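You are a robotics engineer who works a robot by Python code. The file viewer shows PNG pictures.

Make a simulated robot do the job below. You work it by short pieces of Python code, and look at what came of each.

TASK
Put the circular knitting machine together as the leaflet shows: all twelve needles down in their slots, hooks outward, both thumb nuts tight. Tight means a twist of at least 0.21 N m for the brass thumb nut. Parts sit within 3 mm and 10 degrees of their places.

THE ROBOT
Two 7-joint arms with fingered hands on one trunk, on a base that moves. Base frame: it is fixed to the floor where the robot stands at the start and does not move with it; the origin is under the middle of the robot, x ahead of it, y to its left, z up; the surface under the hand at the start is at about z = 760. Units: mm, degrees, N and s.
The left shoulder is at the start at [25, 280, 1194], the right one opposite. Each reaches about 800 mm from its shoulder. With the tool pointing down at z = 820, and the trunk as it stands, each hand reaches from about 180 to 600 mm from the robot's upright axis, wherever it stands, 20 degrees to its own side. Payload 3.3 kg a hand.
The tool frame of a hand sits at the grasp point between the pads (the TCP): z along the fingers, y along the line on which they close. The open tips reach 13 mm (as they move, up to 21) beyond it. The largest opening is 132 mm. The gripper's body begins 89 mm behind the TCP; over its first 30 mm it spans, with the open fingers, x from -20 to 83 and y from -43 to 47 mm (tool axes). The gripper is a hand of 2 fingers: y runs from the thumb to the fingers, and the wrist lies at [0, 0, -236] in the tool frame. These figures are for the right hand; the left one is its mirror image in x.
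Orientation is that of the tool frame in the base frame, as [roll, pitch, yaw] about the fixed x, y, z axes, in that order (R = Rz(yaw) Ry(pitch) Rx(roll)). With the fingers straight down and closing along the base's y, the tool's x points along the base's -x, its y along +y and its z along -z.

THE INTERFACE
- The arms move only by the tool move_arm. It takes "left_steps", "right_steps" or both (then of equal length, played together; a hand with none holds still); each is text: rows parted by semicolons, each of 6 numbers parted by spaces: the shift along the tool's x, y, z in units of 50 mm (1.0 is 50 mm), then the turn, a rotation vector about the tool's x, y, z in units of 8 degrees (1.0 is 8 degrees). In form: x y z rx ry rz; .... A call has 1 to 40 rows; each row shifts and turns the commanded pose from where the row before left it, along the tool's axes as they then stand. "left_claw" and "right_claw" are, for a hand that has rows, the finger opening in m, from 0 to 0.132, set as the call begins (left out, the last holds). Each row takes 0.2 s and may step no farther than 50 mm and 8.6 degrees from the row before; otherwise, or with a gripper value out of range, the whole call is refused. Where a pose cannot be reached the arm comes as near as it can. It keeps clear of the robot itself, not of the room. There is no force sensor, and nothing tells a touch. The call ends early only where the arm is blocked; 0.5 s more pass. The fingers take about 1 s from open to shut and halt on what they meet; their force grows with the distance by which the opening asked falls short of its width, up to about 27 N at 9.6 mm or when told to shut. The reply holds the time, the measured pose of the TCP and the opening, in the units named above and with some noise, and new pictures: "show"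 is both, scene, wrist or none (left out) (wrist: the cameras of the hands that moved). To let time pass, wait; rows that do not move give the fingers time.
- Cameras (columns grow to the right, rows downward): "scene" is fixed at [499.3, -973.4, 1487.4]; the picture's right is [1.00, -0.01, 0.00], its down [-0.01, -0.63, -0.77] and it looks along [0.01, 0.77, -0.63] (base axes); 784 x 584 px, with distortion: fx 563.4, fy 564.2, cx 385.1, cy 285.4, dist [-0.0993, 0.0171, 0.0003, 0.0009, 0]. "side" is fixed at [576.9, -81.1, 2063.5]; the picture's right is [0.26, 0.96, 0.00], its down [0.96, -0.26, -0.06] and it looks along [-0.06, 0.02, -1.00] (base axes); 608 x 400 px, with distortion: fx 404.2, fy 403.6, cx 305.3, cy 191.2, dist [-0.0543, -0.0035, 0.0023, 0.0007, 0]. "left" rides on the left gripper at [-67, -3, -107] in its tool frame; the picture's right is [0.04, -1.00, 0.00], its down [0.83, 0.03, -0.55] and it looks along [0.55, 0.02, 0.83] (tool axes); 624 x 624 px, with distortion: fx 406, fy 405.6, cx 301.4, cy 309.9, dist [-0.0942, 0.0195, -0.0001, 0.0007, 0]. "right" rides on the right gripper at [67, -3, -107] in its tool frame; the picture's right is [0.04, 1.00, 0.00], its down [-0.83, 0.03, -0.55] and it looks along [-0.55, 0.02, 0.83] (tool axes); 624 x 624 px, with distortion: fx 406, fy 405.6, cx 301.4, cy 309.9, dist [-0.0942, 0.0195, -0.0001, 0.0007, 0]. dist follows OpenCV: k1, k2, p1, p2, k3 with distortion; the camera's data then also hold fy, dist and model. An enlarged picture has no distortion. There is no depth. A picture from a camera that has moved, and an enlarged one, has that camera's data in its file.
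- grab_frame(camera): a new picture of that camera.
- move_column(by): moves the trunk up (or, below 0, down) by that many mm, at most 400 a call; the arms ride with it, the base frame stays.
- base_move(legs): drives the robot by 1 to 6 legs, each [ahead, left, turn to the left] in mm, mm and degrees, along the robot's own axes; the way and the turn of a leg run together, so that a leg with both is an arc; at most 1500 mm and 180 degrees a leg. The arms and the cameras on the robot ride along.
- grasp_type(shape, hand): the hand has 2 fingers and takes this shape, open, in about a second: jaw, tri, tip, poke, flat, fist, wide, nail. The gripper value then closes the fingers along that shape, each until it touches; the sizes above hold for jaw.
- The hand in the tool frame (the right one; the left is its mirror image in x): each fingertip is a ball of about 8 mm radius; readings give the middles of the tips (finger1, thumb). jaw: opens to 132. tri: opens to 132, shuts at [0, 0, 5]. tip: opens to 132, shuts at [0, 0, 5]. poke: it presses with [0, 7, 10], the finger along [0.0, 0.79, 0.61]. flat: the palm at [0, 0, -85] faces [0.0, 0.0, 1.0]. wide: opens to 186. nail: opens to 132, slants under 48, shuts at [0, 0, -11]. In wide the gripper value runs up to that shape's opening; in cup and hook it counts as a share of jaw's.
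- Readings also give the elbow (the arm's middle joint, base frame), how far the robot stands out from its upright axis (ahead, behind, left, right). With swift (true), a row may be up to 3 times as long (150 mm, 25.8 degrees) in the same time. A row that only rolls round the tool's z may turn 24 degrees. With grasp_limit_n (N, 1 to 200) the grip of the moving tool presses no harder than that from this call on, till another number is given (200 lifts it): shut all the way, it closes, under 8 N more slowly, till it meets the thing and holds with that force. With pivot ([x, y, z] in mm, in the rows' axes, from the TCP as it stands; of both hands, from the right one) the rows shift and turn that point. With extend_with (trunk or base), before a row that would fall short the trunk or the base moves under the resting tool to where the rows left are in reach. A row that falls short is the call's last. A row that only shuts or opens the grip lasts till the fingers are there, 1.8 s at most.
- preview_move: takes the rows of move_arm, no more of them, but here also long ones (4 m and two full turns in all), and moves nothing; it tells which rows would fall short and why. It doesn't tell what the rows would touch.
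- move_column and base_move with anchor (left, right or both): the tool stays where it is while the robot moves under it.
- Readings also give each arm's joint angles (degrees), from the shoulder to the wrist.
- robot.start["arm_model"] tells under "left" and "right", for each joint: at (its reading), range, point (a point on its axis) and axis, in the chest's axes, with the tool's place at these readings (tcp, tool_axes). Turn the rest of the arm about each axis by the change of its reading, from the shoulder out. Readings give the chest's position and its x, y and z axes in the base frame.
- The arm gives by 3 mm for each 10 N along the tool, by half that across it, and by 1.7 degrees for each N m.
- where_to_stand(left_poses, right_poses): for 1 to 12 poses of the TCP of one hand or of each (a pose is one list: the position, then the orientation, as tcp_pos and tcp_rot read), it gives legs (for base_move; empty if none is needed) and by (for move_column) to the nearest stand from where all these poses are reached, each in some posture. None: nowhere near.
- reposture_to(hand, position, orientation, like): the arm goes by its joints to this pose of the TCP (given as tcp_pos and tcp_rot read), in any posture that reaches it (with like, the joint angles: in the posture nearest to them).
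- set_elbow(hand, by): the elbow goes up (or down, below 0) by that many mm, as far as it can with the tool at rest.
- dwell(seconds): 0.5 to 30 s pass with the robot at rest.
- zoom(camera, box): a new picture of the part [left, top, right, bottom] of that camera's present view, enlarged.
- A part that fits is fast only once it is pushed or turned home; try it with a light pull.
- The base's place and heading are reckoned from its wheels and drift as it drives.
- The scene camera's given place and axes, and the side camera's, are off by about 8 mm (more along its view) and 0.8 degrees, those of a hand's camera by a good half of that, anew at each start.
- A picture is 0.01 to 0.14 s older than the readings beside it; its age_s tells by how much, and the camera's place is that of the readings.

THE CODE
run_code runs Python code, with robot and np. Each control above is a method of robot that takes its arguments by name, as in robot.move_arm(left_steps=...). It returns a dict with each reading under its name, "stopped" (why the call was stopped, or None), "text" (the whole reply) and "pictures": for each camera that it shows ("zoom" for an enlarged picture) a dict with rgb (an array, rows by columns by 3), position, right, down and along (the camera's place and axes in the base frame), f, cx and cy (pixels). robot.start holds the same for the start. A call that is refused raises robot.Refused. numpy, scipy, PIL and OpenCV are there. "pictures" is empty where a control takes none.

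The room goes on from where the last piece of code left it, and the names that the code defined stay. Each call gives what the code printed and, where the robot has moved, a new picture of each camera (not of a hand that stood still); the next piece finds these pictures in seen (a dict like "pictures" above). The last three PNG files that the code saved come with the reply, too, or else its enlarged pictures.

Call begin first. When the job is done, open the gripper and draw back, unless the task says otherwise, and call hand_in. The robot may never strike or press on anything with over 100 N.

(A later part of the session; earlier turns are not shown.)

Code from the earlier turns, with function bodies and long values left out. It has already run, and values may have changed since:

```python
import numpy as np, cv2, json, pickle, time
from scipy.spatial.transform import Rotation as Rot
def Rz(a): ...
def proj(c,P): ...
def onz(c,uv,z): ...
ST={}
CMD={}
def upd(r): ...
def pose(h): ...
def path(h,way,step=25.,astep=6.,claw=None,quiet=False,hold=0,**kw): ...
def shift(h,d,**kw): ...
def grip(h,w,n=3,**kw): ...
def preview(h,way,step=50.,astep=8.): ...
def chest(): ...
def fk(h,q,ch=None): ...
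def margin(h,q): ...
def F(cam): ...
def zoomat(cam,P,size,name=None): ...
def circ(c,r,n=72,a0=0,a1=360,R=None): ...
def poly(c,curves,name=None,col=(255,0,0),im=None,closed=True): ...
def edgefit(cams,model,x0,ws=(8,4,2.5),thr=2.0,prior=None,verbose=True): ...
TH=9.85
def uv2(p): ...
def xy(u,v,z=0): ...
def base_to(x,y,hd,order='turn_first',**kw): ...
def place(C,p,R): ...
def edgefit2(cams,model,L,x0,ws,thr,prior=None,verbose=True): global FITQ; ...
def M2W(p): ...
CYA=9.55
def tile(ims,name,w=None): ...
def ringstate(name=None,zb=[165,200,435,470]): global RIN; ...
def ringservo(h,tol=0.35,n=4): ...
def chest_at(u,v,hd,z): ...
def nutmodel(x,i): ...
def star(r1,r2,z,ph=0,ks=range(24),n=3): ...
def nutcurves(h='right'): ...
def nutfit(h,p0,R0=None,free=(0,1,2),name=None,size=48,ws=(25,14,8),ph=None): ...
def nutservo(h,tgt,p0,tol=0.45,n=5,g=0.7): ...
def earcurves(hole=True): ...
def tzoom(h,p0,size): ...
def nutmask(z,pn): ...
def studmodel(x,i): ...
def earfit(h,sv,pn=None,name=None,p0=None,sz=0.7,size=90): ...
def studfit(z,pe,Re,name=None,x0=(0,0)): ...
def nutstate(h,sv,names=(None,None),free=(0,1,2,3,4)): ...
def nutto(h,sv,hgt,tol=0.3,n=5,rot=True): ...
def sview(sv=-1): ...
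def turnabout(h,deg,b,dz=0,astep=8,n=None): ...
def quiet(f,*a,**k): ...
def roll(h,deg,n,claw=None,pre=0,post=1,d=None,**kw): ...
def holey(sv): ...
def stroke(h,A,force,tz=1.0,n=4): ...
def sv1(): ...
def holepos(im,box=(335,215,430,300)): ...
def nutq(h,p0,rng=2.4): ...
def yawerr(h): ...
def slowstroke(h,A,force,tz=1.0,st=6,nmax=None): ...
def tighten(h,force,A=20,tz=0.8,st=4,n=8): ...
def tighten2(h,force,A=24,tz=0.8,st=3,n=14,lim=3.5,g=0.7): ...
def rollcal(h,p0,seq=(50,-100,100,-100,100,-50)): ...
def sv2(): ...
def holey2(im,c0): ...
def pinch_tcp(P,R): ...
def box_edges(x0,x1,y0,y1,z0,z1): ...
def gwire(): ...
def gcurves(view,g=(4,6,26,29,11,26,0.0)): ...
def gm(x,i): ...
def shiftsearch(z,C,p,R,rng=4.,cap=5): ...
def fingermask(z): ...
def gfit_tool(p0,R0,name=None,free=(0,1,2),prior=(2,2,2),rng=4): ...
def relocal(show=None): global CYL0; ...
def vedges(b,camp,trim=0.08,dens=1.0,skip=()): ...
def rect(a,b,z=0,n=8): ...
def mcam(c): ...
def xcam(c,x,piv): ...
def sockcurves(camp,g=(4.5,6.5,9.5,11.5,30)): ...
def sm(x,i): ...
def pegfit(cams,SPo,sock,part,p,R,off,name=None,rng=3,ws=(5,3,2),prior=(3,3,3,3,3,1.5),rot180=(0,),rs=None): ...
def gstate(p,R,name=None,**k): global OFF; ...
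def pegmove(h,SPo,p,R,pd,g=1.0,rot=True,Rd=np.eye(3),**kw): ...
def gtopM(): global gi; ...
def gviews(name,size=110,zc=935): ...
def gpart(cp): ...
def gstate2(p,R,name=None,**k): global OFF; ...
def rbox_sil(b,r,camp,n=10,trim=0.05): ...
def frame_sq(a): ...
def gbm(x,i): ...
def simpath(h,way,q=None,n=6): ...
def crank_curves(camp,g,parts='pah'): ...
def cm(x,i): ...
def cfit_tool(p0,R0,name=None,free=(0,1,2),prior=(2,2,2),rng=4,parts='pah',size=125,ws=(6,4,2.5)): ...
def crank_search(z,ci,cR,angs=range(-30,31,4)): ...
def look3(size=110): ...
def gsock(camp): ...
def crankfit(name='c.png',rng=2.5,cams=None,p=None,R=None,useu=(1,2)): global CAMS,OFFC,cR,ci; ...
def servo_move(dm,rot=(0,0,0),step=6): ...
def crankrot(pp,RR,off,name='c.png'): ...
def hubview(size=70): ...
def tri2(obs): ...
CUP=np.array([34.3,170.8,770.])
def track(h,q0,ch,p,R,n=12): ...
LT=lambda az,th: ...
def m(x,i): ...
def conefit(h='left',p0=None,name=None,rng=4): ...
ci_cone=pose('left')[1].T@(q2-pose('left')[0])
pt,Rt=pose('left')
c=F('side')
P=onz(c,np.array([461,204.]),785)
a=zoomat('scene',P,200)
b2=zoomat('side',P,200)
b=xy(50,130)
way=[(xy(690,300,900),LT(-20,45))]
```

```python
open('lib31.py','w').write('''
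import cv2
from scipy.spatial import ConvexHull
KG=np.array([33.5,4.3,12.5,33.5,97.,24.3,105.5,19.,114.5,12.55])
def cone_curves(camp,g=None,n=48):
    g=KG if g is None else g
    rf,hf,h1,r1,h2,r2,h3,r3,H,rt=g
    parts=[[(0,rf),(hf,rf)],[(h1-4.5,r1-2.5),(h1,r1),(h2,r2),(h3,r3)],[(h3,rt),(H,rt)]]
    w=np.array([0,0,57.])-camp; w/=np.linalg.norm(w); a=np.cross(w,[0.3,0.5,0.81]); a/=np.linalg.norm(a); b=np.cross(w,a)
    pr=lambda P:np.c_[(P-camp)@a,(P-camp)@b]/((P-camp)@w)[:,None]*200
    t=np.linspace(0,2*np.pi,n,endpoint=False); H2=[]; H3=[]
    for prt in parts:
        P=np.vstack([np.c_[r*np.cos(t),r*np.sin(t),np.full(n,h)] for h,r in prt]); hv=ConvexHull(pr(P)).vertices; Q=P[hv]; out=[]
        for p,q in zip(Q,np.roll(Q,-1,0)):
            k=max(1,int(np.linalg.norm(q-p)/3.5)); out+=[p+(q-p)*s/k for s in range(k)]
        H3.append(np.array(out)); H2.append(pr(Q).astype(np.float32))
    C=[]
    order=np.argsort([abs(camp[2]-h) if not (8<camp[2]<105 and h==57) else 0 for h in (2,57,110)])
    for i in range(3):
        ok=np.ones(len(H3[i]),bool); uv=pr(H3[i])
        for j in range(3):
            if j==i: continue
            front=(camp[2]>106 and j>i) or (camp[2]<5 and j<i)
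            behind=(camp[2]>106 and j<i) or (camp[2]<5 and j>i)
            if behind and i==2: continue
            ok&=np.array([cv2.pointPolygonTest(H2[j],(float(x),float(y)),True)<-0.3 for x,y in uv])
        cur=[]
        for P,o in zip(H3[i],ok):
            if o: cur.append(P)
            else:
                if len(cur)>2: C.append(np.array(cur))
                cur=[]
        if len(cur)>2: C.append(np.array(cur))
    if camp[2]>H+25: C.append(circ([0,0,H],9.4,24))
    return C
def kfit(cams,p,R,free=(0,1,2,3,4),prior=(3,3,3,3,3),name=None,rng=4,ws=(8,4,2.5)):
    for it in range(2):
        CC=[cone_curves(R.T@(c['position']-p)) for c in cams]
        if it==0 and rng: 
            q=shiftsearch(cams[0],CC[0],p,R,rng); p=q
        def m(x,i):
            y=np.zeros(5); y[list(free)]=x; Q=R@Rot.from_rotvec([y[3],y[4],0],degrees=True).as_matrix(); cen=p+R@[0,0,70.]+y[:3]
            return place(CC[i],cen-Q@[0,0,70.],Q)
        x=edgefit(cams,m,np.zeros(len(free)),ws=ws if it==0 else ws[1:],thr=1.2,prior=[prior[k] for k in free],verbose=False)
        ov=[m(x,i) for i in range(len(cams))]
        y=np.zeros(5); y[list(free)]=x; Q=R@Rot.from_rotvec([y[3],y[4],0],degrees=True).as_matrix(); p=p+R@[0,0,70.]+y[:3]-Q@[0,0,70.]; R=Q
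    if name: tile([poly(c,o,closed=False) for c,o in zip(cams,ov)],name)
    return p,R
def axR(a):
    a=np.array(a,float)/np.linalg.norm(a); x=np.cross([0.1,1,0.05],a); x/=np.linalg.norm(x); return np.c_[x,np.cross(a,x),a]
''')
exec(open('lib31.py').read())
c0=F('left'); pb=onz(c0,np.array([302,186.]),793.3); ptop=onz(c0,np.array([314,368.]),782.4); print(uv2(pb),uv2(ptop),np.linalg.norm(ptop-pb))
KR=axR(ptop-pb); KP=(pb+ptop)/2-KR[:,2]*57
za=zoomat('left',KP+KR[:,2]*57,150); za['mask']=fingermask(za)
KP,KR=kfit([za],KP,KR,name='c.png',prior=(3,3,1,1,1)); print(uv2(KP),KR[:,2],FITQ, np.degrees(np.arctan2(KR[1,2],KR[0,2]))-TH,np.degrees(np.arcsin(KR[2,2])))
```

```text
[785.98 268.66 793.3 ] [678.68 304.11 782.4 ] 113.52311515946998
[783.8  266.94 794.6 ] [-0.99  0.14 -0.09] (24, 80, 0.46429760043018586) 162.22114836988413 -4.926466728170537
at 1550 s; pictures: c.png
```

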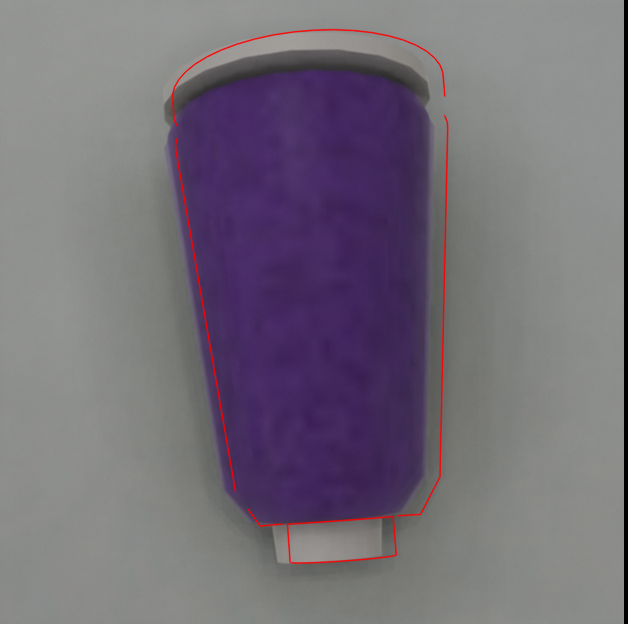

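```python
za.pop('mask')
KR=axR(ptop-pb); KP=(pb+ptop)/2-KR[:,2]*57
KP,KR=kfit([za],KP,KR,name='c.png',prior=(3,3,1,1,1),rng=0)
def kinfo(): print('base',uv2(KP),'az',round(np.degrees(np.arctan2(KR[1,2],KR[0,2]))-TH,1),'elev',round(np.degrees(np.arcsin(KR[2,2])),1))
kinfo()
```

```text
base [788.33 268.59 788.38] az 162.1 elev -5.3
at 1550 s; pictures: c.png
```

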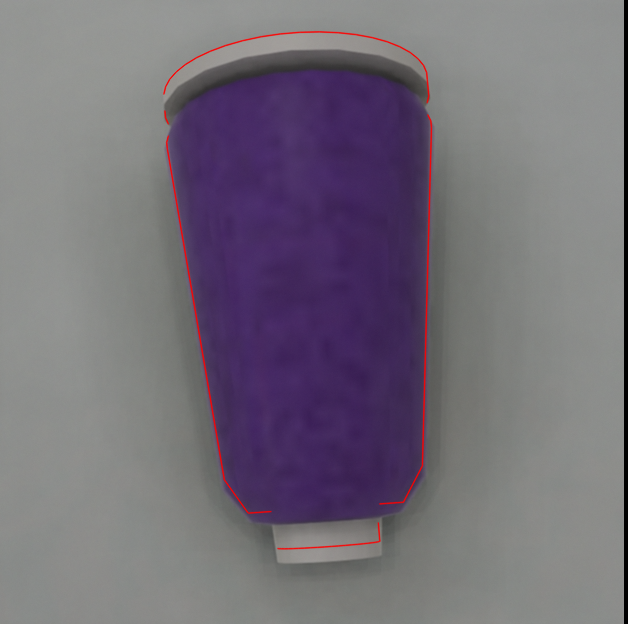

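```python
def lying(x,g):
    rf,hf,h1,r1,h2,r2=g[:6]; el=-np.arctan((rf-r2)/(h2-2))
    a_=np.array([np.cos(np.radians(x[2]))*np.cos(el),np.sin(np.radians(x[2]))*np.cos(el),np.sin(el)])
    return np.array([x[0],x[1],759.5+rf*np.cos(el)]),axR(a_)
from scipy.optimize import least_squares
pts=np.array([(165,95),(429,88),(166,148),(432,128),(225,491),(424,476),(253,522),(405,511),(277,563),(382,554),(305,31)],float)
def keypts(x):
    g=KG.copy(); g[[0,3,5,7,9]]*=x[3]; g[[1,2,4,6,8]]*=x[4]; p,R=lying(x,g)
    s=np.cross(R[:,2],za['position']-p); s/=np.linalg.norm(s); up=np.cross(s,R[:,2])
    if proj(za,p+s*10)[0][0]>proj(za,p)[0][0]: s=-s
    P=[]
    for h,r in [(0,g[0]),(g[2],g[3]),(g[4],g[5]),(g[6],g[7]),(g[8],g[9])]: P+=[p+R[:,2]*h+s*r,p+R[:,2]*h-s*r]
    P.append(p+up*g[0]); return np.array(P),g
r=least_squares(lambda x:(proj(za,keypts(x)[0])-pts).ravel(),np.r_[KP[:2],172,1,1],loss='soft_l1'); print(r.x,r.fun.round(0)); KG=keypts(r.x)[1]; print(KG)
KP,KR=lying(r.x,KG); KP,KR=kfit([za],KP,KR,name='c.png',prior=(2,2,0.3,0.5,0.5),rng=0); kinfo()
```

```text
[729.42 399.27 171.83   0.99   1.02] [  0.   5.  -0.  -8.   2.   1.   1.   1.  -0.  -1.   0.   0.  -4.   2.   0.   3.   1.  -2.  -1.  -0. -13.  -3.]
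[ 33.2    4.38  12.73  33.2   98.75  24.08 107.4   18.83 116.56  12.44]
base [786.99 269.   791.22] az 162.2 elev -5.7
at 1550 s; pictures: c.png
```

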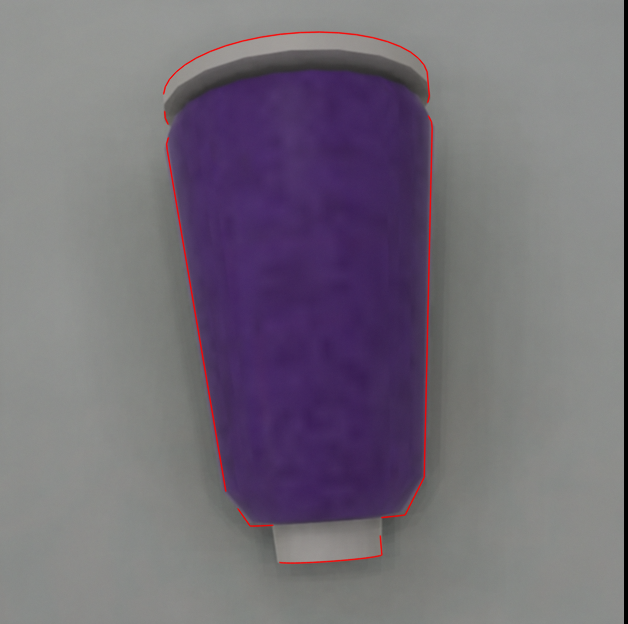

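```python
Rg=LT(162.2-180+TH-CYA,45); HP=72.
P=KP+KR[:,2]*HP+[0,0,0.7]; pg=P-Rg@np.array([0,0,4.5])
path('left',[(pg+[0,0,50],Rg),(pg,Rg)],step=10,claw=80)
def kview(name='c.png',rng=0,fit=True,prior=(3,3,3,4,4)):
    global KP,KR
    cen=KP+KR[:,2]*62
    z=zoomat('left',cen,150); s=zoomat('scene',cen+SOFF,190)
    if fit: KP,KR=kfit([z],KP,KR,prior=prior,rng=rng)
    pt,Rt=pose('left'); f=np.array(ST['left_fingertips']); mid=pt+Rt@f.mean(0); 
    e=KR.T@(mid-KP); side=Rt[:,1]; nrm=np.cross(KR[:,2],side); nrm/=np.linalg.norm(nrm)
    kinfo(); print('  pinch h %.1f  off side %.1f  off normal %.1f  gap %.1f'%(e[2],(mid-KP-KR[:,2]*e[2])@side,(mid-KP)@nrm,np.linalg.norm(f[0]-f[1])-16),ST['left_fingertips'],ST['left_opening'])
    if name: tile([poly(z,place(cone_curves(KR.T@(z['position']-KP)),KP,KR),closed=False),poly(s,place(cone_curves(KR.T@(s['position']-SOFF-KP)),KP+SOFF,KR)+[circ(pt+Rt@f[1]+SOFF,1,8)],closed=False)],name)
    return z,s
SOFF=np.zeros(3)
z,s=kview(prior=(2,2,1,1,1))
```

```text
left t 1552.4 pos [656.5 407.9 790. ] rpy [-179.8   44.8  172.2] err [ 1.23 -2.11  2.09] [-0.11  0.22  0.01] open 79.1 q [  52   60 -124   77   18  -33 -151] 
base [787.31 270.73 792.11] az 162.2 elev -5.7
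  pinch h 69.4  off side -4.0  off normal -1.1  gap 79.6 [[0.1, 47.5, 5.1], [-0.4, -48.1, 5.8]] 79.1
at 1552 s; pictures: scene, left, side, c.png
```

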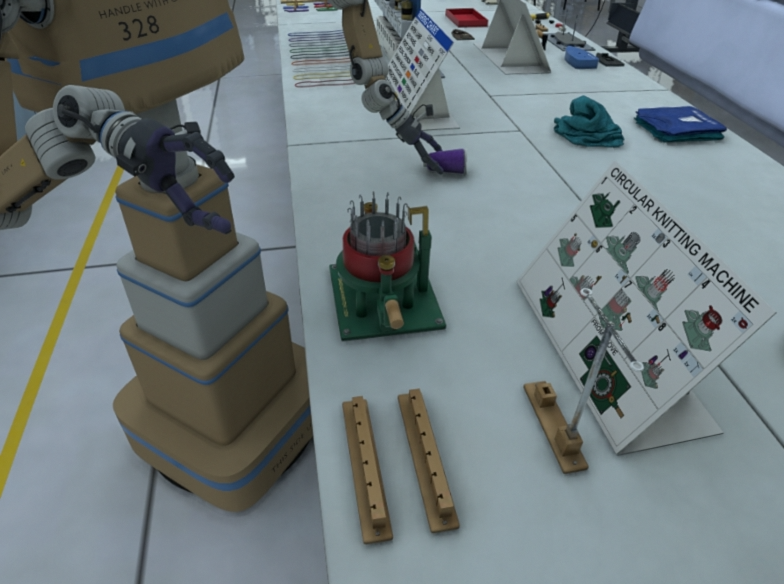

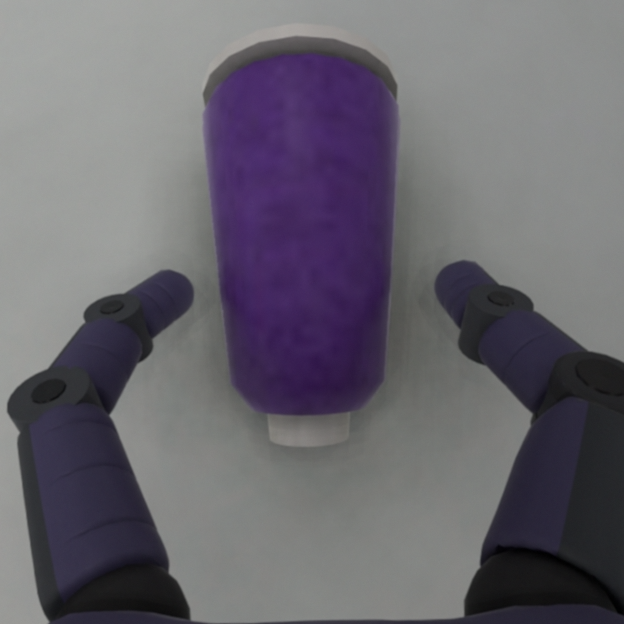

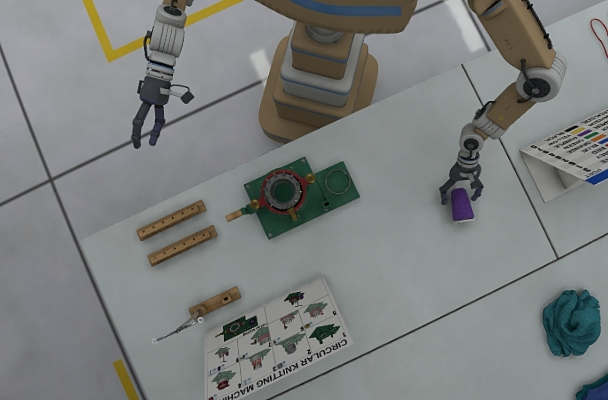

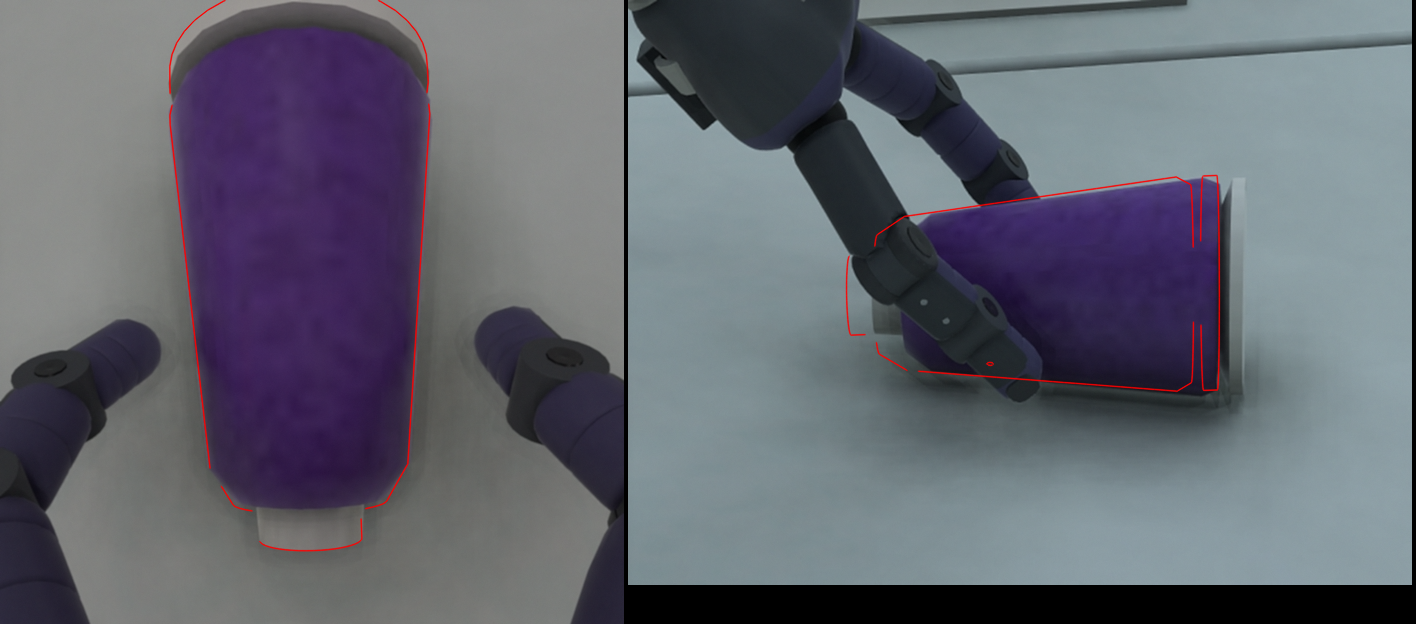

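```python
SOFF=np.array([8.3,0,-0.7])
shift('left',Rg[:,1]*3.5+[0,0,-1.2]+KR[:,2]*1.5)
grip('left',64,n=3); kview(None,prior=(1,1,1,1,1))
for f in (3,6,10):
    grip('left',0,n=5,grasp_limit_n=f,quiet=True); print('force',f); kview('c.png' if f==10 else None,prior=(2,2,2,2,2))
```

```text
left t 1553.1 pos [655.9 412.  787.5] rpy [-179.8   44.8  172.2] err [ 1.63 -1.69  0.94] [-0.11  0.22  0.01] open 79.1 q [  52   60 -125   76   19  -32 -151] 
 left t 1554.8 pos [655.9 411.7 787.5] rpy [-179.8   44.8  172.2] err [ 1.63 -1.99  0.94] [-0.11  0.22  0.01] open 64.2 q [  52   60 -125   76   19  -32 -151] 
base [787.04 271.24 792.75] az 162.5 elev -5.8
  pinch h 71.4  off side -0.5  off normal 1.6  gap 65.3 [[0.7, 40.2, 5.3], [0.0, -41.1, 3.8]] 64.2
force 3
base [787.31 272.1  792.5 ] az 162.7 elev -5.8
  pinch h 71.2  off side -0.5  off normal 2.1  gap 50.1 [[0.7, 33.2, 5.5], [0.6, -32.9, 5.2]] 49.8
force 6
base [787.4  272.04 792.36] az 162.8 elev -5.7
  pinch h 71.1  off side 0.0  off normal 1.8  gap 49.4 [[0.7, 33.2, 5.5], [0.1, -32.2, 5.0]] 48.1
force 10
base [787.56 272.43 792.18] az 162.8 elev -5.7
  pinch h 71.0  off side -0.2  off normal 1.8  gap 48.7 [[0.7, 33.2, 5.5], [0.0, -31.5, 5.1]] 47.7
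at 1559 s; pictures: scene, left, side, c.png
```

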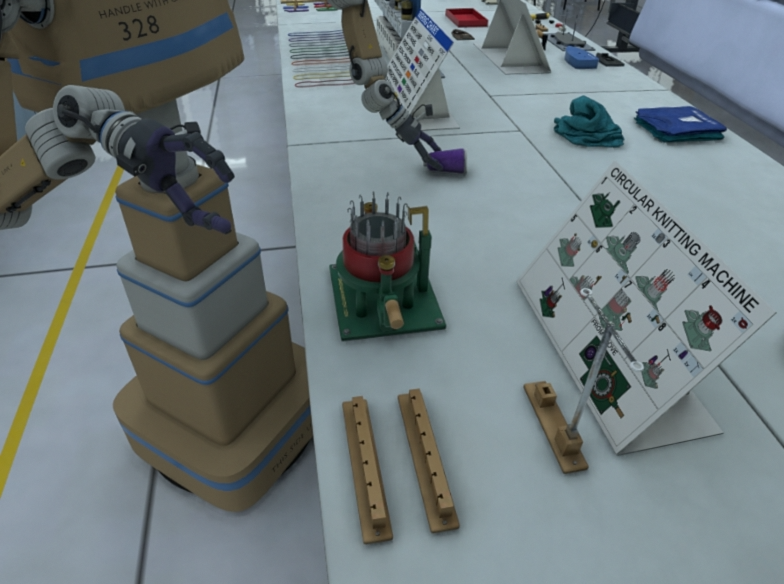

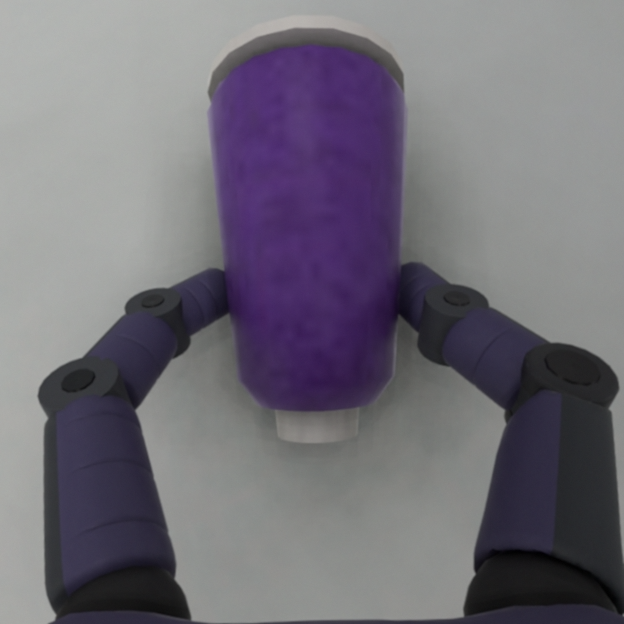

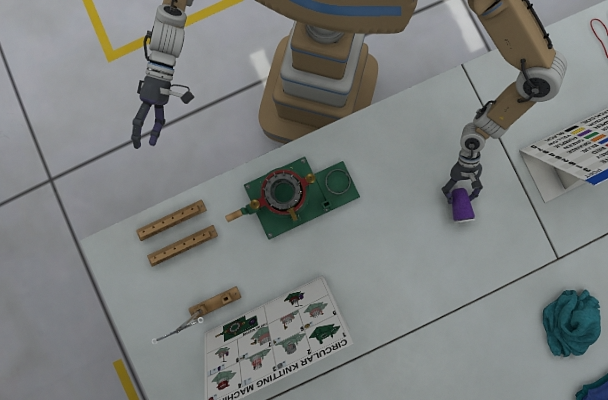

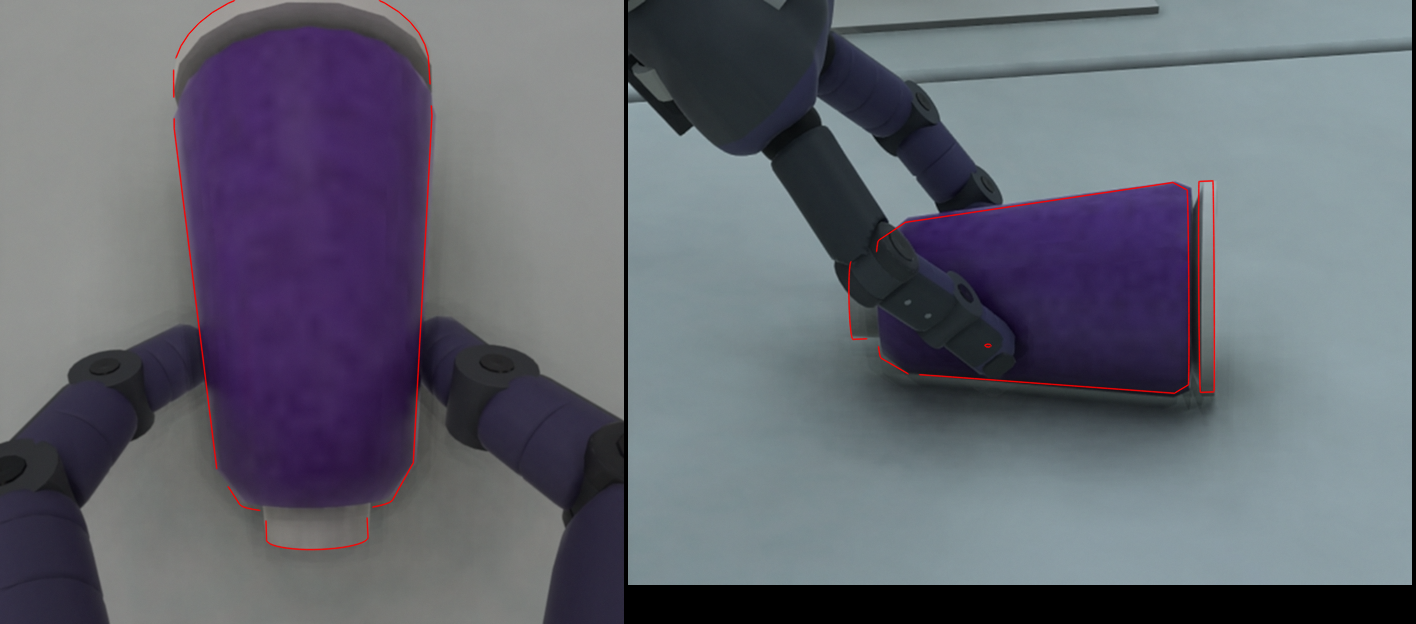

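```python
side=np.cross([0,0,1.],KR[:,2]); side/=np.linalg.norm(side)   # rotation about -side raises the top
dn=np.cross(side,KR[:,2]); dn*=-np.sign(dn[2])
PIV=KP+dn*KG[0]; PIV[2]=759.5; print(PIV,uv2(PIV))
def arc(deg,n=None):
    global KP,KR
    n=n or max(2,int(abs(deg)/2.5)); p,R=CMD['left']; pin=p+R@np.array([0,0,5.]); way=[]
    for s in np.linspace(0,1,n+1)[1:]:
        Q=Rot.from_rotvec(-side*deg*s,degrees=True).as_matrix(); way.append((PIV+Q@(pin-PIV)-R@np.array([0,0,5.]),R))
    path('left',way); KP=PIV+Q@(KP-PIV); KR=Q@KR
arc(12); kview(None)
upd(robot.dwell(seconds=5)); kview()
```

```text
[732.61 402.72 759.5 ] [790.7  271.45 759.5 ]
 left t 1560.0 pos [661.7 412.3 803.5] rpy [-179.9   44.8  172.2] err [ 0.94 -0.55  1.75] [-0.04  0.21  0.08] open 47.7 q [  54   62 -124   79   16  -32 -152] 
base [794.97 269.89 802.45] az 162.3 elev -2.3
  pinch h 72.7  off side 0.8  off normal 0.1  gap 48.7 [[0.7, 33.2, 5.5], [0.0, -31.5, 5.1]] 47.7
base [794.9  270.02 802.36] az 162.3 elev -2.3
  pinch h 72.6  off side 0.8  off normal 0.1  gap 48.7 [[0.7, 33.2, 5.5], [0.0, -31.5, 5.1]] 47.7
at 1565 s; pictures: scene, left, side, c.png
```

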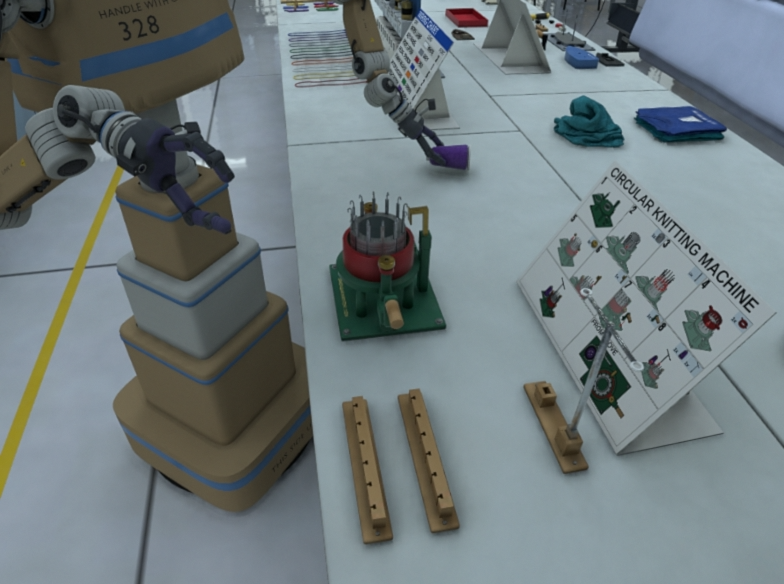

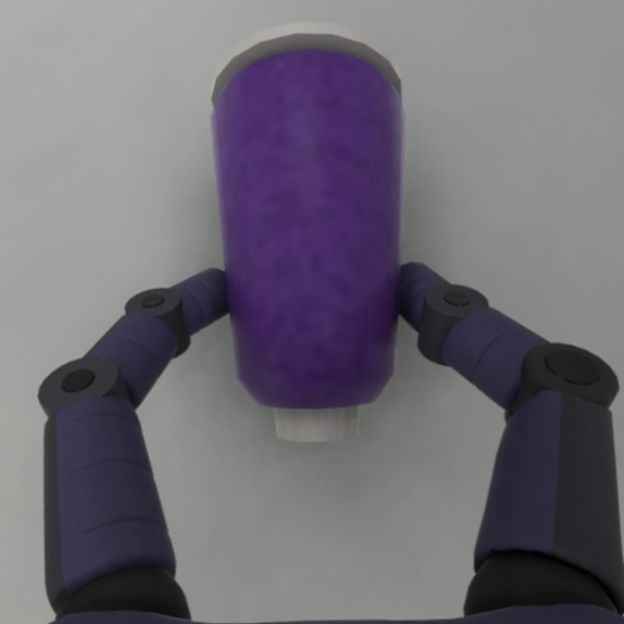

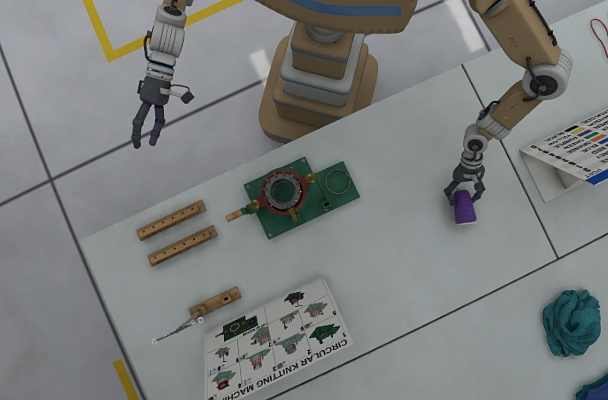

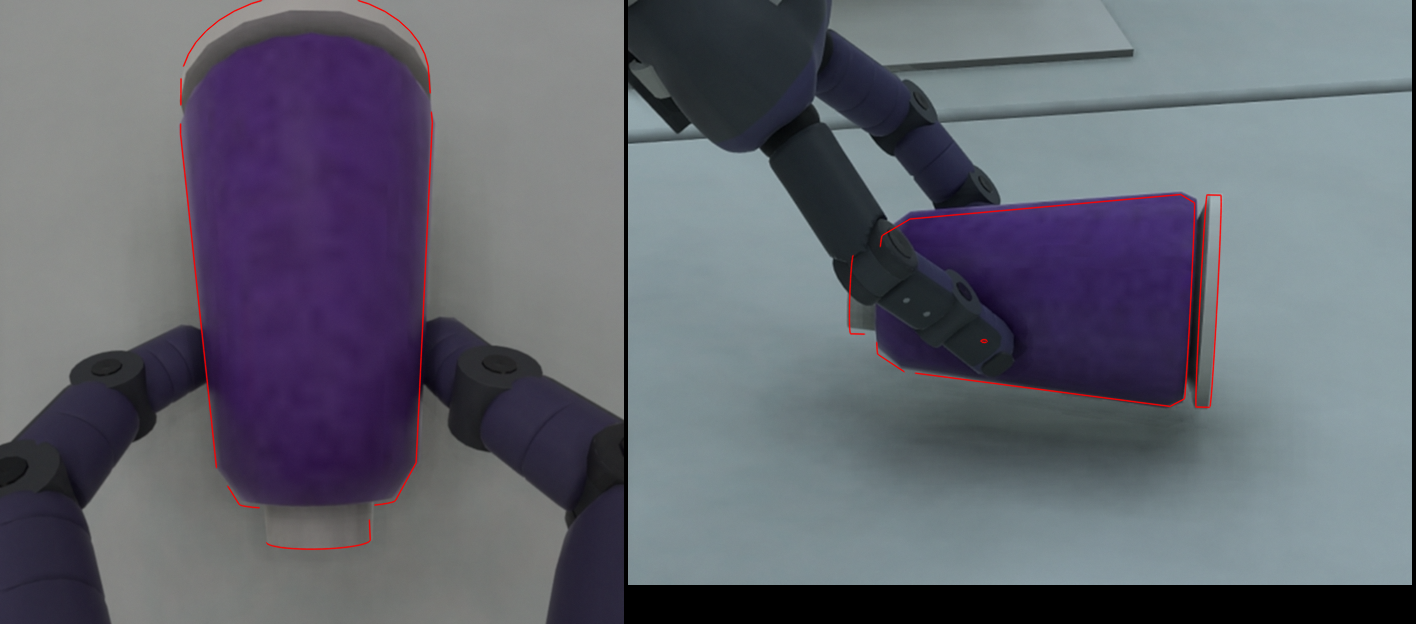

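```python
def kin_tool():
    pt,Rt=pose('left'); return Rt.T@(KP-pt),Rt.T@KR
def lowest(p,R):
    a_=R[:,2]; s=np.sqrt(max(0,1-a_[2]**2)); return min(p[2]+a_[2]*h-r*s for h,r in [(0,KG[0]),(KG[2],KG[3]),(KG[4],KG[5])])
def kroll(deg,clear=12,n=None):
    global KP,KR
    kp,kR=kin_tool(); p,R=CMD['left']; way=[]; n=n or int(abs(deg)/5)
    for s in np.linspace(0,1,n+1)[1:]:
        R2=R@Rz(deg*s); dz=759.5+clear-lowest(p+R2@kp,R2@kR); way.append((p+[0,0,dz],R2))
    path('left',way,astep=7); pt,Rt=pose('left'); KP=pt+Rt@kp; KR=Rt@kR
print(ST["left joints allow a turn about the tool's z of"])
kroll(30); kview()
```

```text
[30.0, -360.0]
 left t 1566.6 pos [663.2 413.2 810.8] rpy [153.6  37.8 133. ] err [2.44 0.35 0.34] [-0.12  0.07  0.08] open 47.7 q [  67   60 -143   82   19  -35 -174] 
base [783.91 247.04 805.68] az 141.0 elev 2.3
  pinch h 72.5  off side -0.3  off normal 1.2  gap 47.5 [[0.0, 32.0, 5.0], [0.0, -31.5, 5.1]] 47.7
at 1567 s; pictures: scene, left, side, c.png
```

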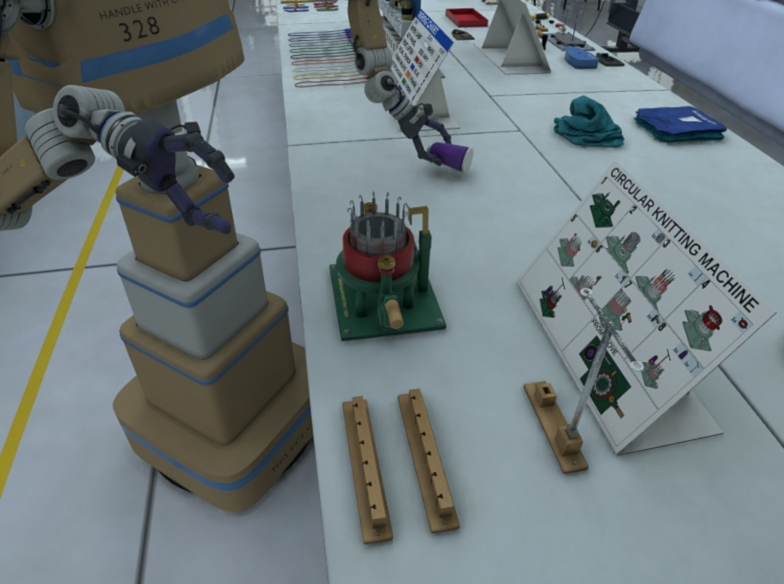

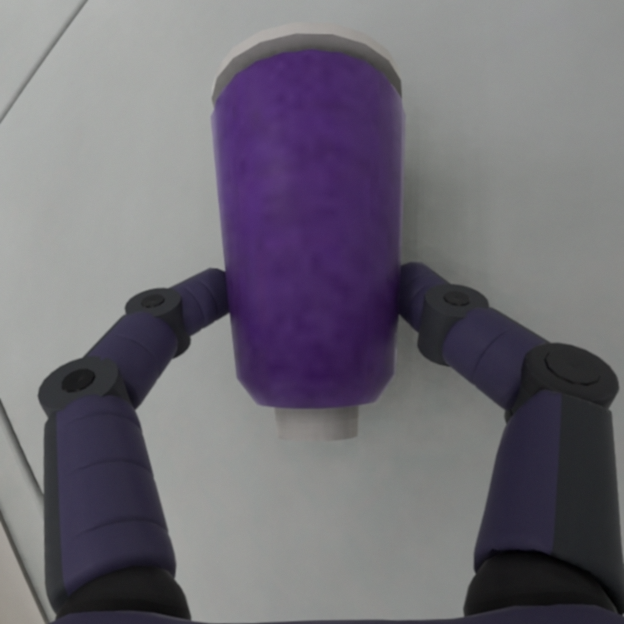

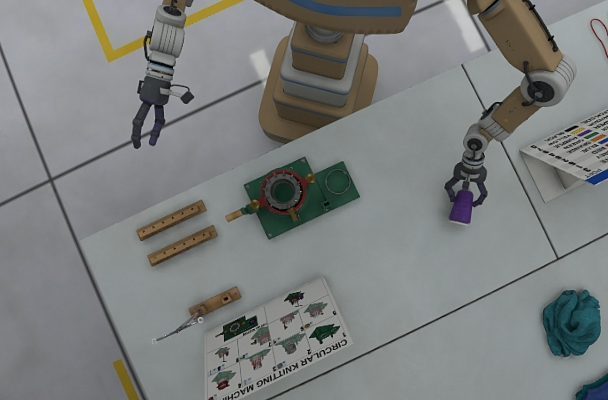

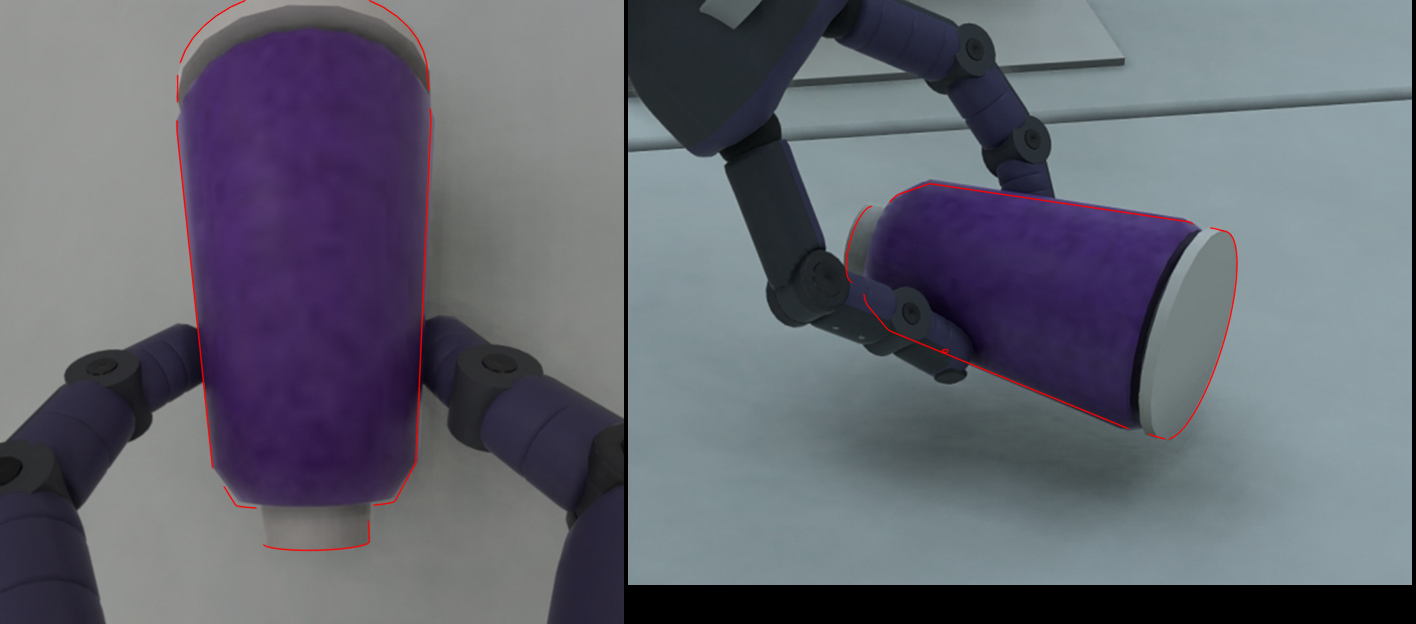

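```python
for d in (-60,-50):
    kroll(d); kview('c.png')
    if ST['left_opening']<45.5: break
```

```text
left t 1569.5 pos [662.3 412.4 811.7] rpy [-153.7   37.7 -148.7] err [ 1.54 -0.45  1.44] [0.15 0.16 0.18] open 47.7 q [  53   65 -120   82   15  -33 -125] 
base [798.16 296.84 803.23] az -176.2 elev 3.3
  pinch h 72.0  off side -0.1  off normal -0.7  gap 47.5 [[0.0, 32.0, 5.0], [0.0, -31.5, 5.1]] 47.7
 left t 1571.9 pos [664.3 413.6 836.7] rpy [-135.3    7.2 -104.9] err [3.54 0.75 1.22] [ 0.11 -0.17  0.14] open 47.7 q [  48   70 -106   88   11  -34  -82] 
base [783.53 327.58 805.29] az -148.9 elev 24.9
  pinch h 71.1  off side 1.8  off normal 1.8  gap 47.7 [[0.1, 33.0, 4.0], [-0.5, -30.7, 4.5]] 47.7
at 1572 s; pictures: scene, left, side, c.png
```

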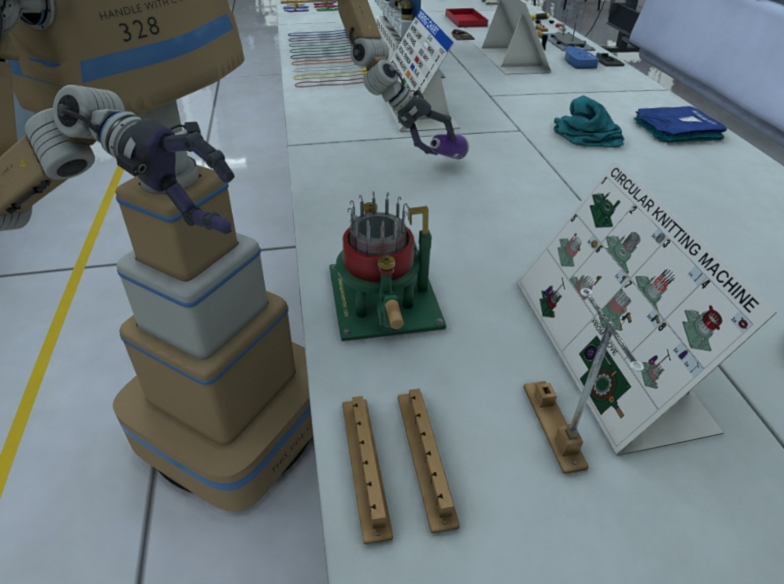

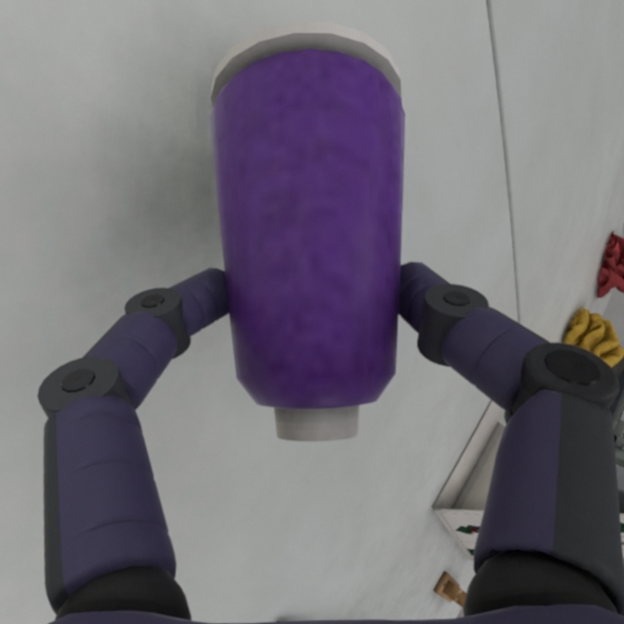

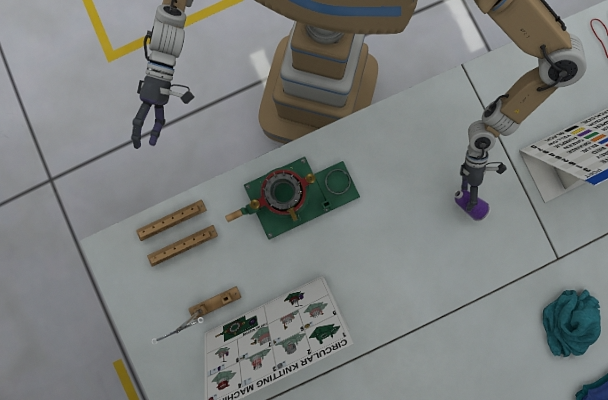

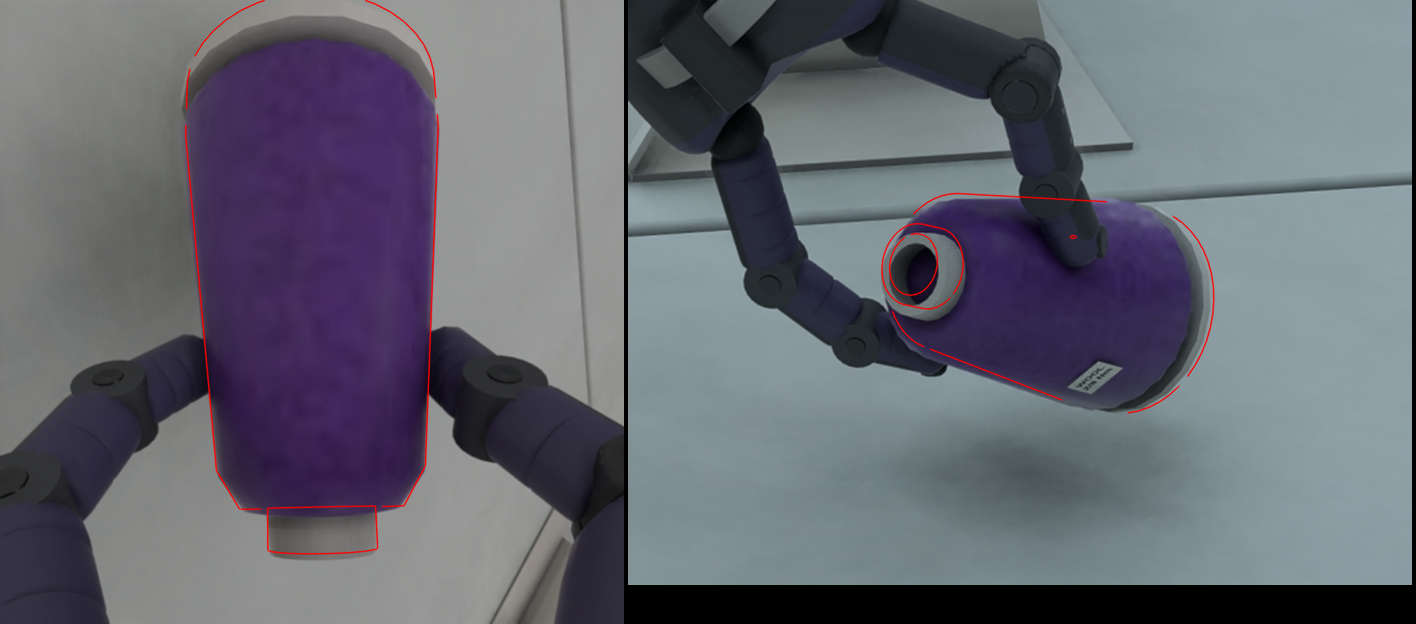

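```python
for d in (-50,-50):
    kroll(d); kview('c.png')
    if ST['left_opening']<45.5: break
```

```text
left t 1574.2 pos [661.7 412.2 852.3] rpy [-142.5  -27.1  -67.3] err [ 0.94 -0.65  0.99] [-0.04 -0.06 -0.01] open 47.7 q [ 41  73 -95  92   8 -35 -35] 
base [747.95 327.08 791.37] az -123.7 elev 55.0
  pinch h 71.0  off side 1.1  off normal 1.1  gap 46.2 [[0.1, 31.5, 4.7], [-0.5, -30.7, 4.5]] 47.7
 left t 1576.6 pos [662.2 410.8 849.1] rpy [179.9 -44.9  -8.1] err [ 1.44 -2.05  2.42] [-0.06  0.11 -0.22] open 47.7 q [ 38  73 -90  91   7 -34  14] 
base [721.26 291.5  774.53] az -15.5 elev 86.5
  pinch h 71.3  off side 0.2  off normal 0.1  gap 46.2 [[0.1, 31.5, 4.7], [-0.5, -30.7, 4.5]] 47.7
at 1577 s; pictures: scene, left, side, c.png
```

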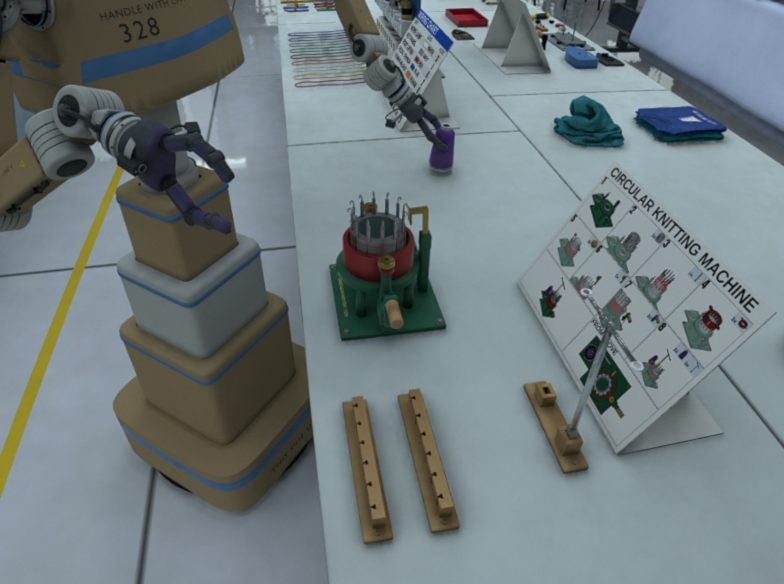

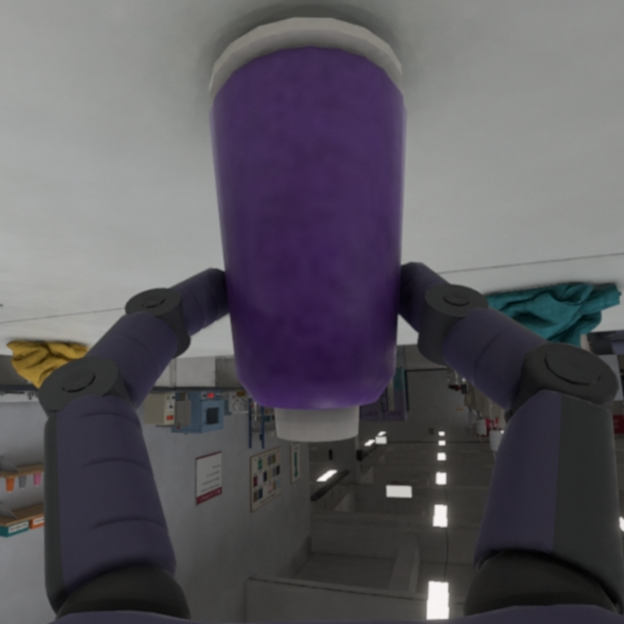

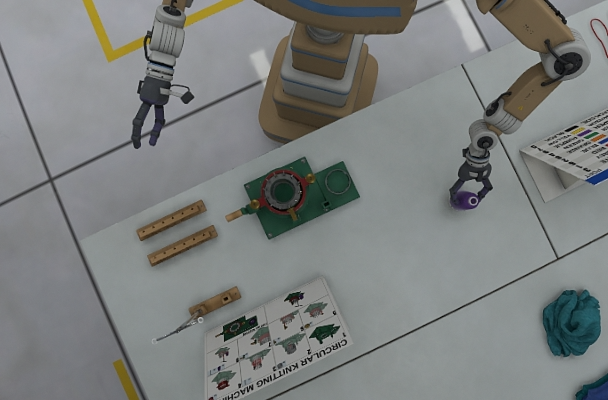

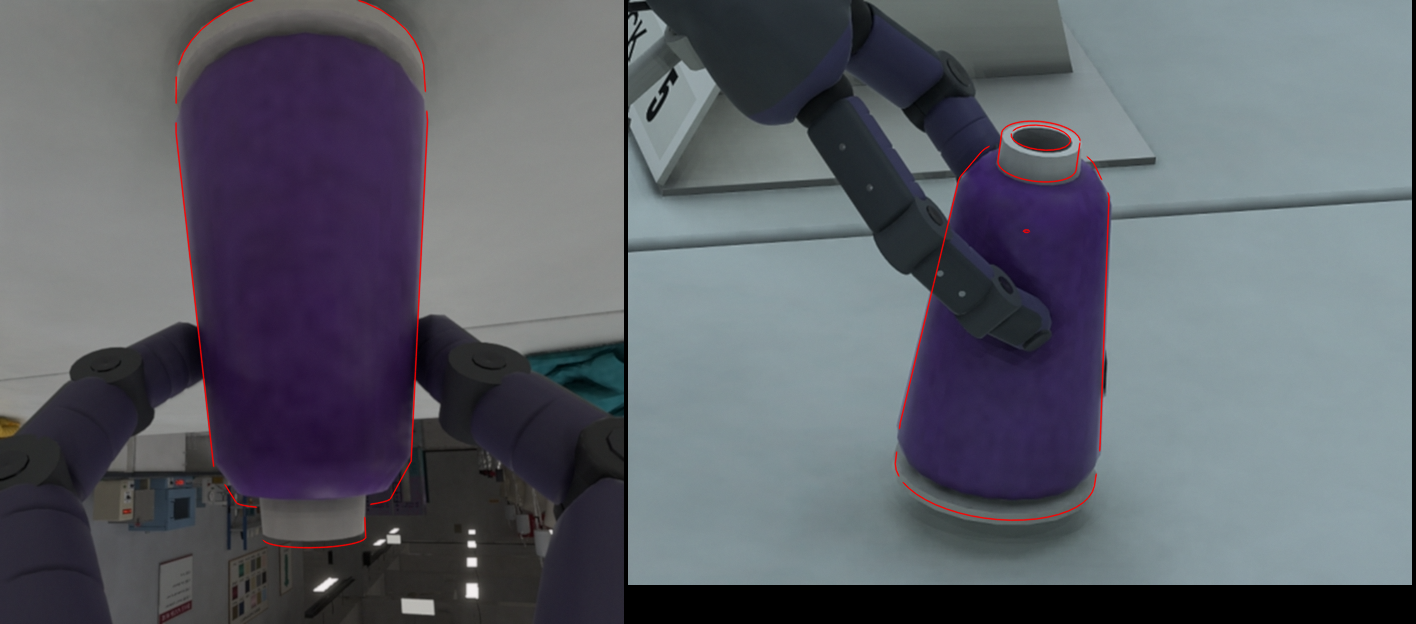

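```python
def kmove(pb,az,step=12,astep=3,go=True):
    """carry the cone's base centre to pb, upright, the hand pointing at azimuth az (machine frame)"""
    global KP,KR
    kp,kR=kin_tool(); pt,Rt=pose('left'); a_=Rt@kR[:,2]; v=np.cross(a_,[0,0,1.]); R=Rot.from_rotvec(v/np.linalg.norm(v)*np.arcsin(np.linalg.norm(v))).as_matrix()@Rt
    R=Rz(CYA+az-np.degrees(np.arctan2(R[1,2],R[0,2])))@R
    way=[(np.array(pb)-R@kp,R)]
    if not go: return way
    path('left',way,step=step,astep=astep); pt,Rt=pose('left'); KP=pt+Rt@kp; KR=Rt@kR
w1=kmove(xy(690,200,771),-25,go=False); simpath('left',w1)
qq=track('left',ST['left_joint angles'],chest(),*w1[0])[0]
for st in [(48,133,-40),(-30,150,-40),(-60,100,-40)]:
    ch=chest_at(*st,1317); q=qq.copy(); print(st,'hand at',uv2(fk('left',q,ch)[0]).round())
    r=track('left',q,ch,*kmove(M2W(CUP),-40,go=False)[0]); print(np.round(r[0]),np.round(r[1:],2),margin('left',r[0]).min().round())
kmove(xy(690,200,771),-25); kview('c.png')
```

```text
[687. 202. 846.] [ 38  63 -92  94  15 -41   3] 0.0 elbow [ 480.  464. 1189.]
(48, 133, -40) hand at [687. 198. 854.]
[  41.   27. -100.   92.   27.  -65.  -17.] [0. 0.] 47.0
(-30, 150, -40) hand at [609. 215. 854.]
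[ 45.  28. -90.  81.   6. -53.  -4.] [0. 0.] 51.0
(-60, 100, -40) hand at [579. 165. 854.]
[ 45.  37. -91.  86.   6. -48.  -4.] [0. 0.] 56.0
 left t 1578.8 pos [643.1 313.7 847.2] rpy [-179.8  -48.3  -15.4] err [ 0.48 -2.44  1.69] [0.07 0.09 0.28] open 47.7 q [ 37  64 -90  95  14 -42   3] 
base [691.79 197.22 770.89] az 154.8 elev 88.2
  pinch h 73.1  off side 0.6  off normal 0.7  gap 46.2 [[0.1, 31.5, 4.7], [-0.5, -30.7, 4.5]] 47.7
at 1579 s; pictures: scene, left, side, c.png
```

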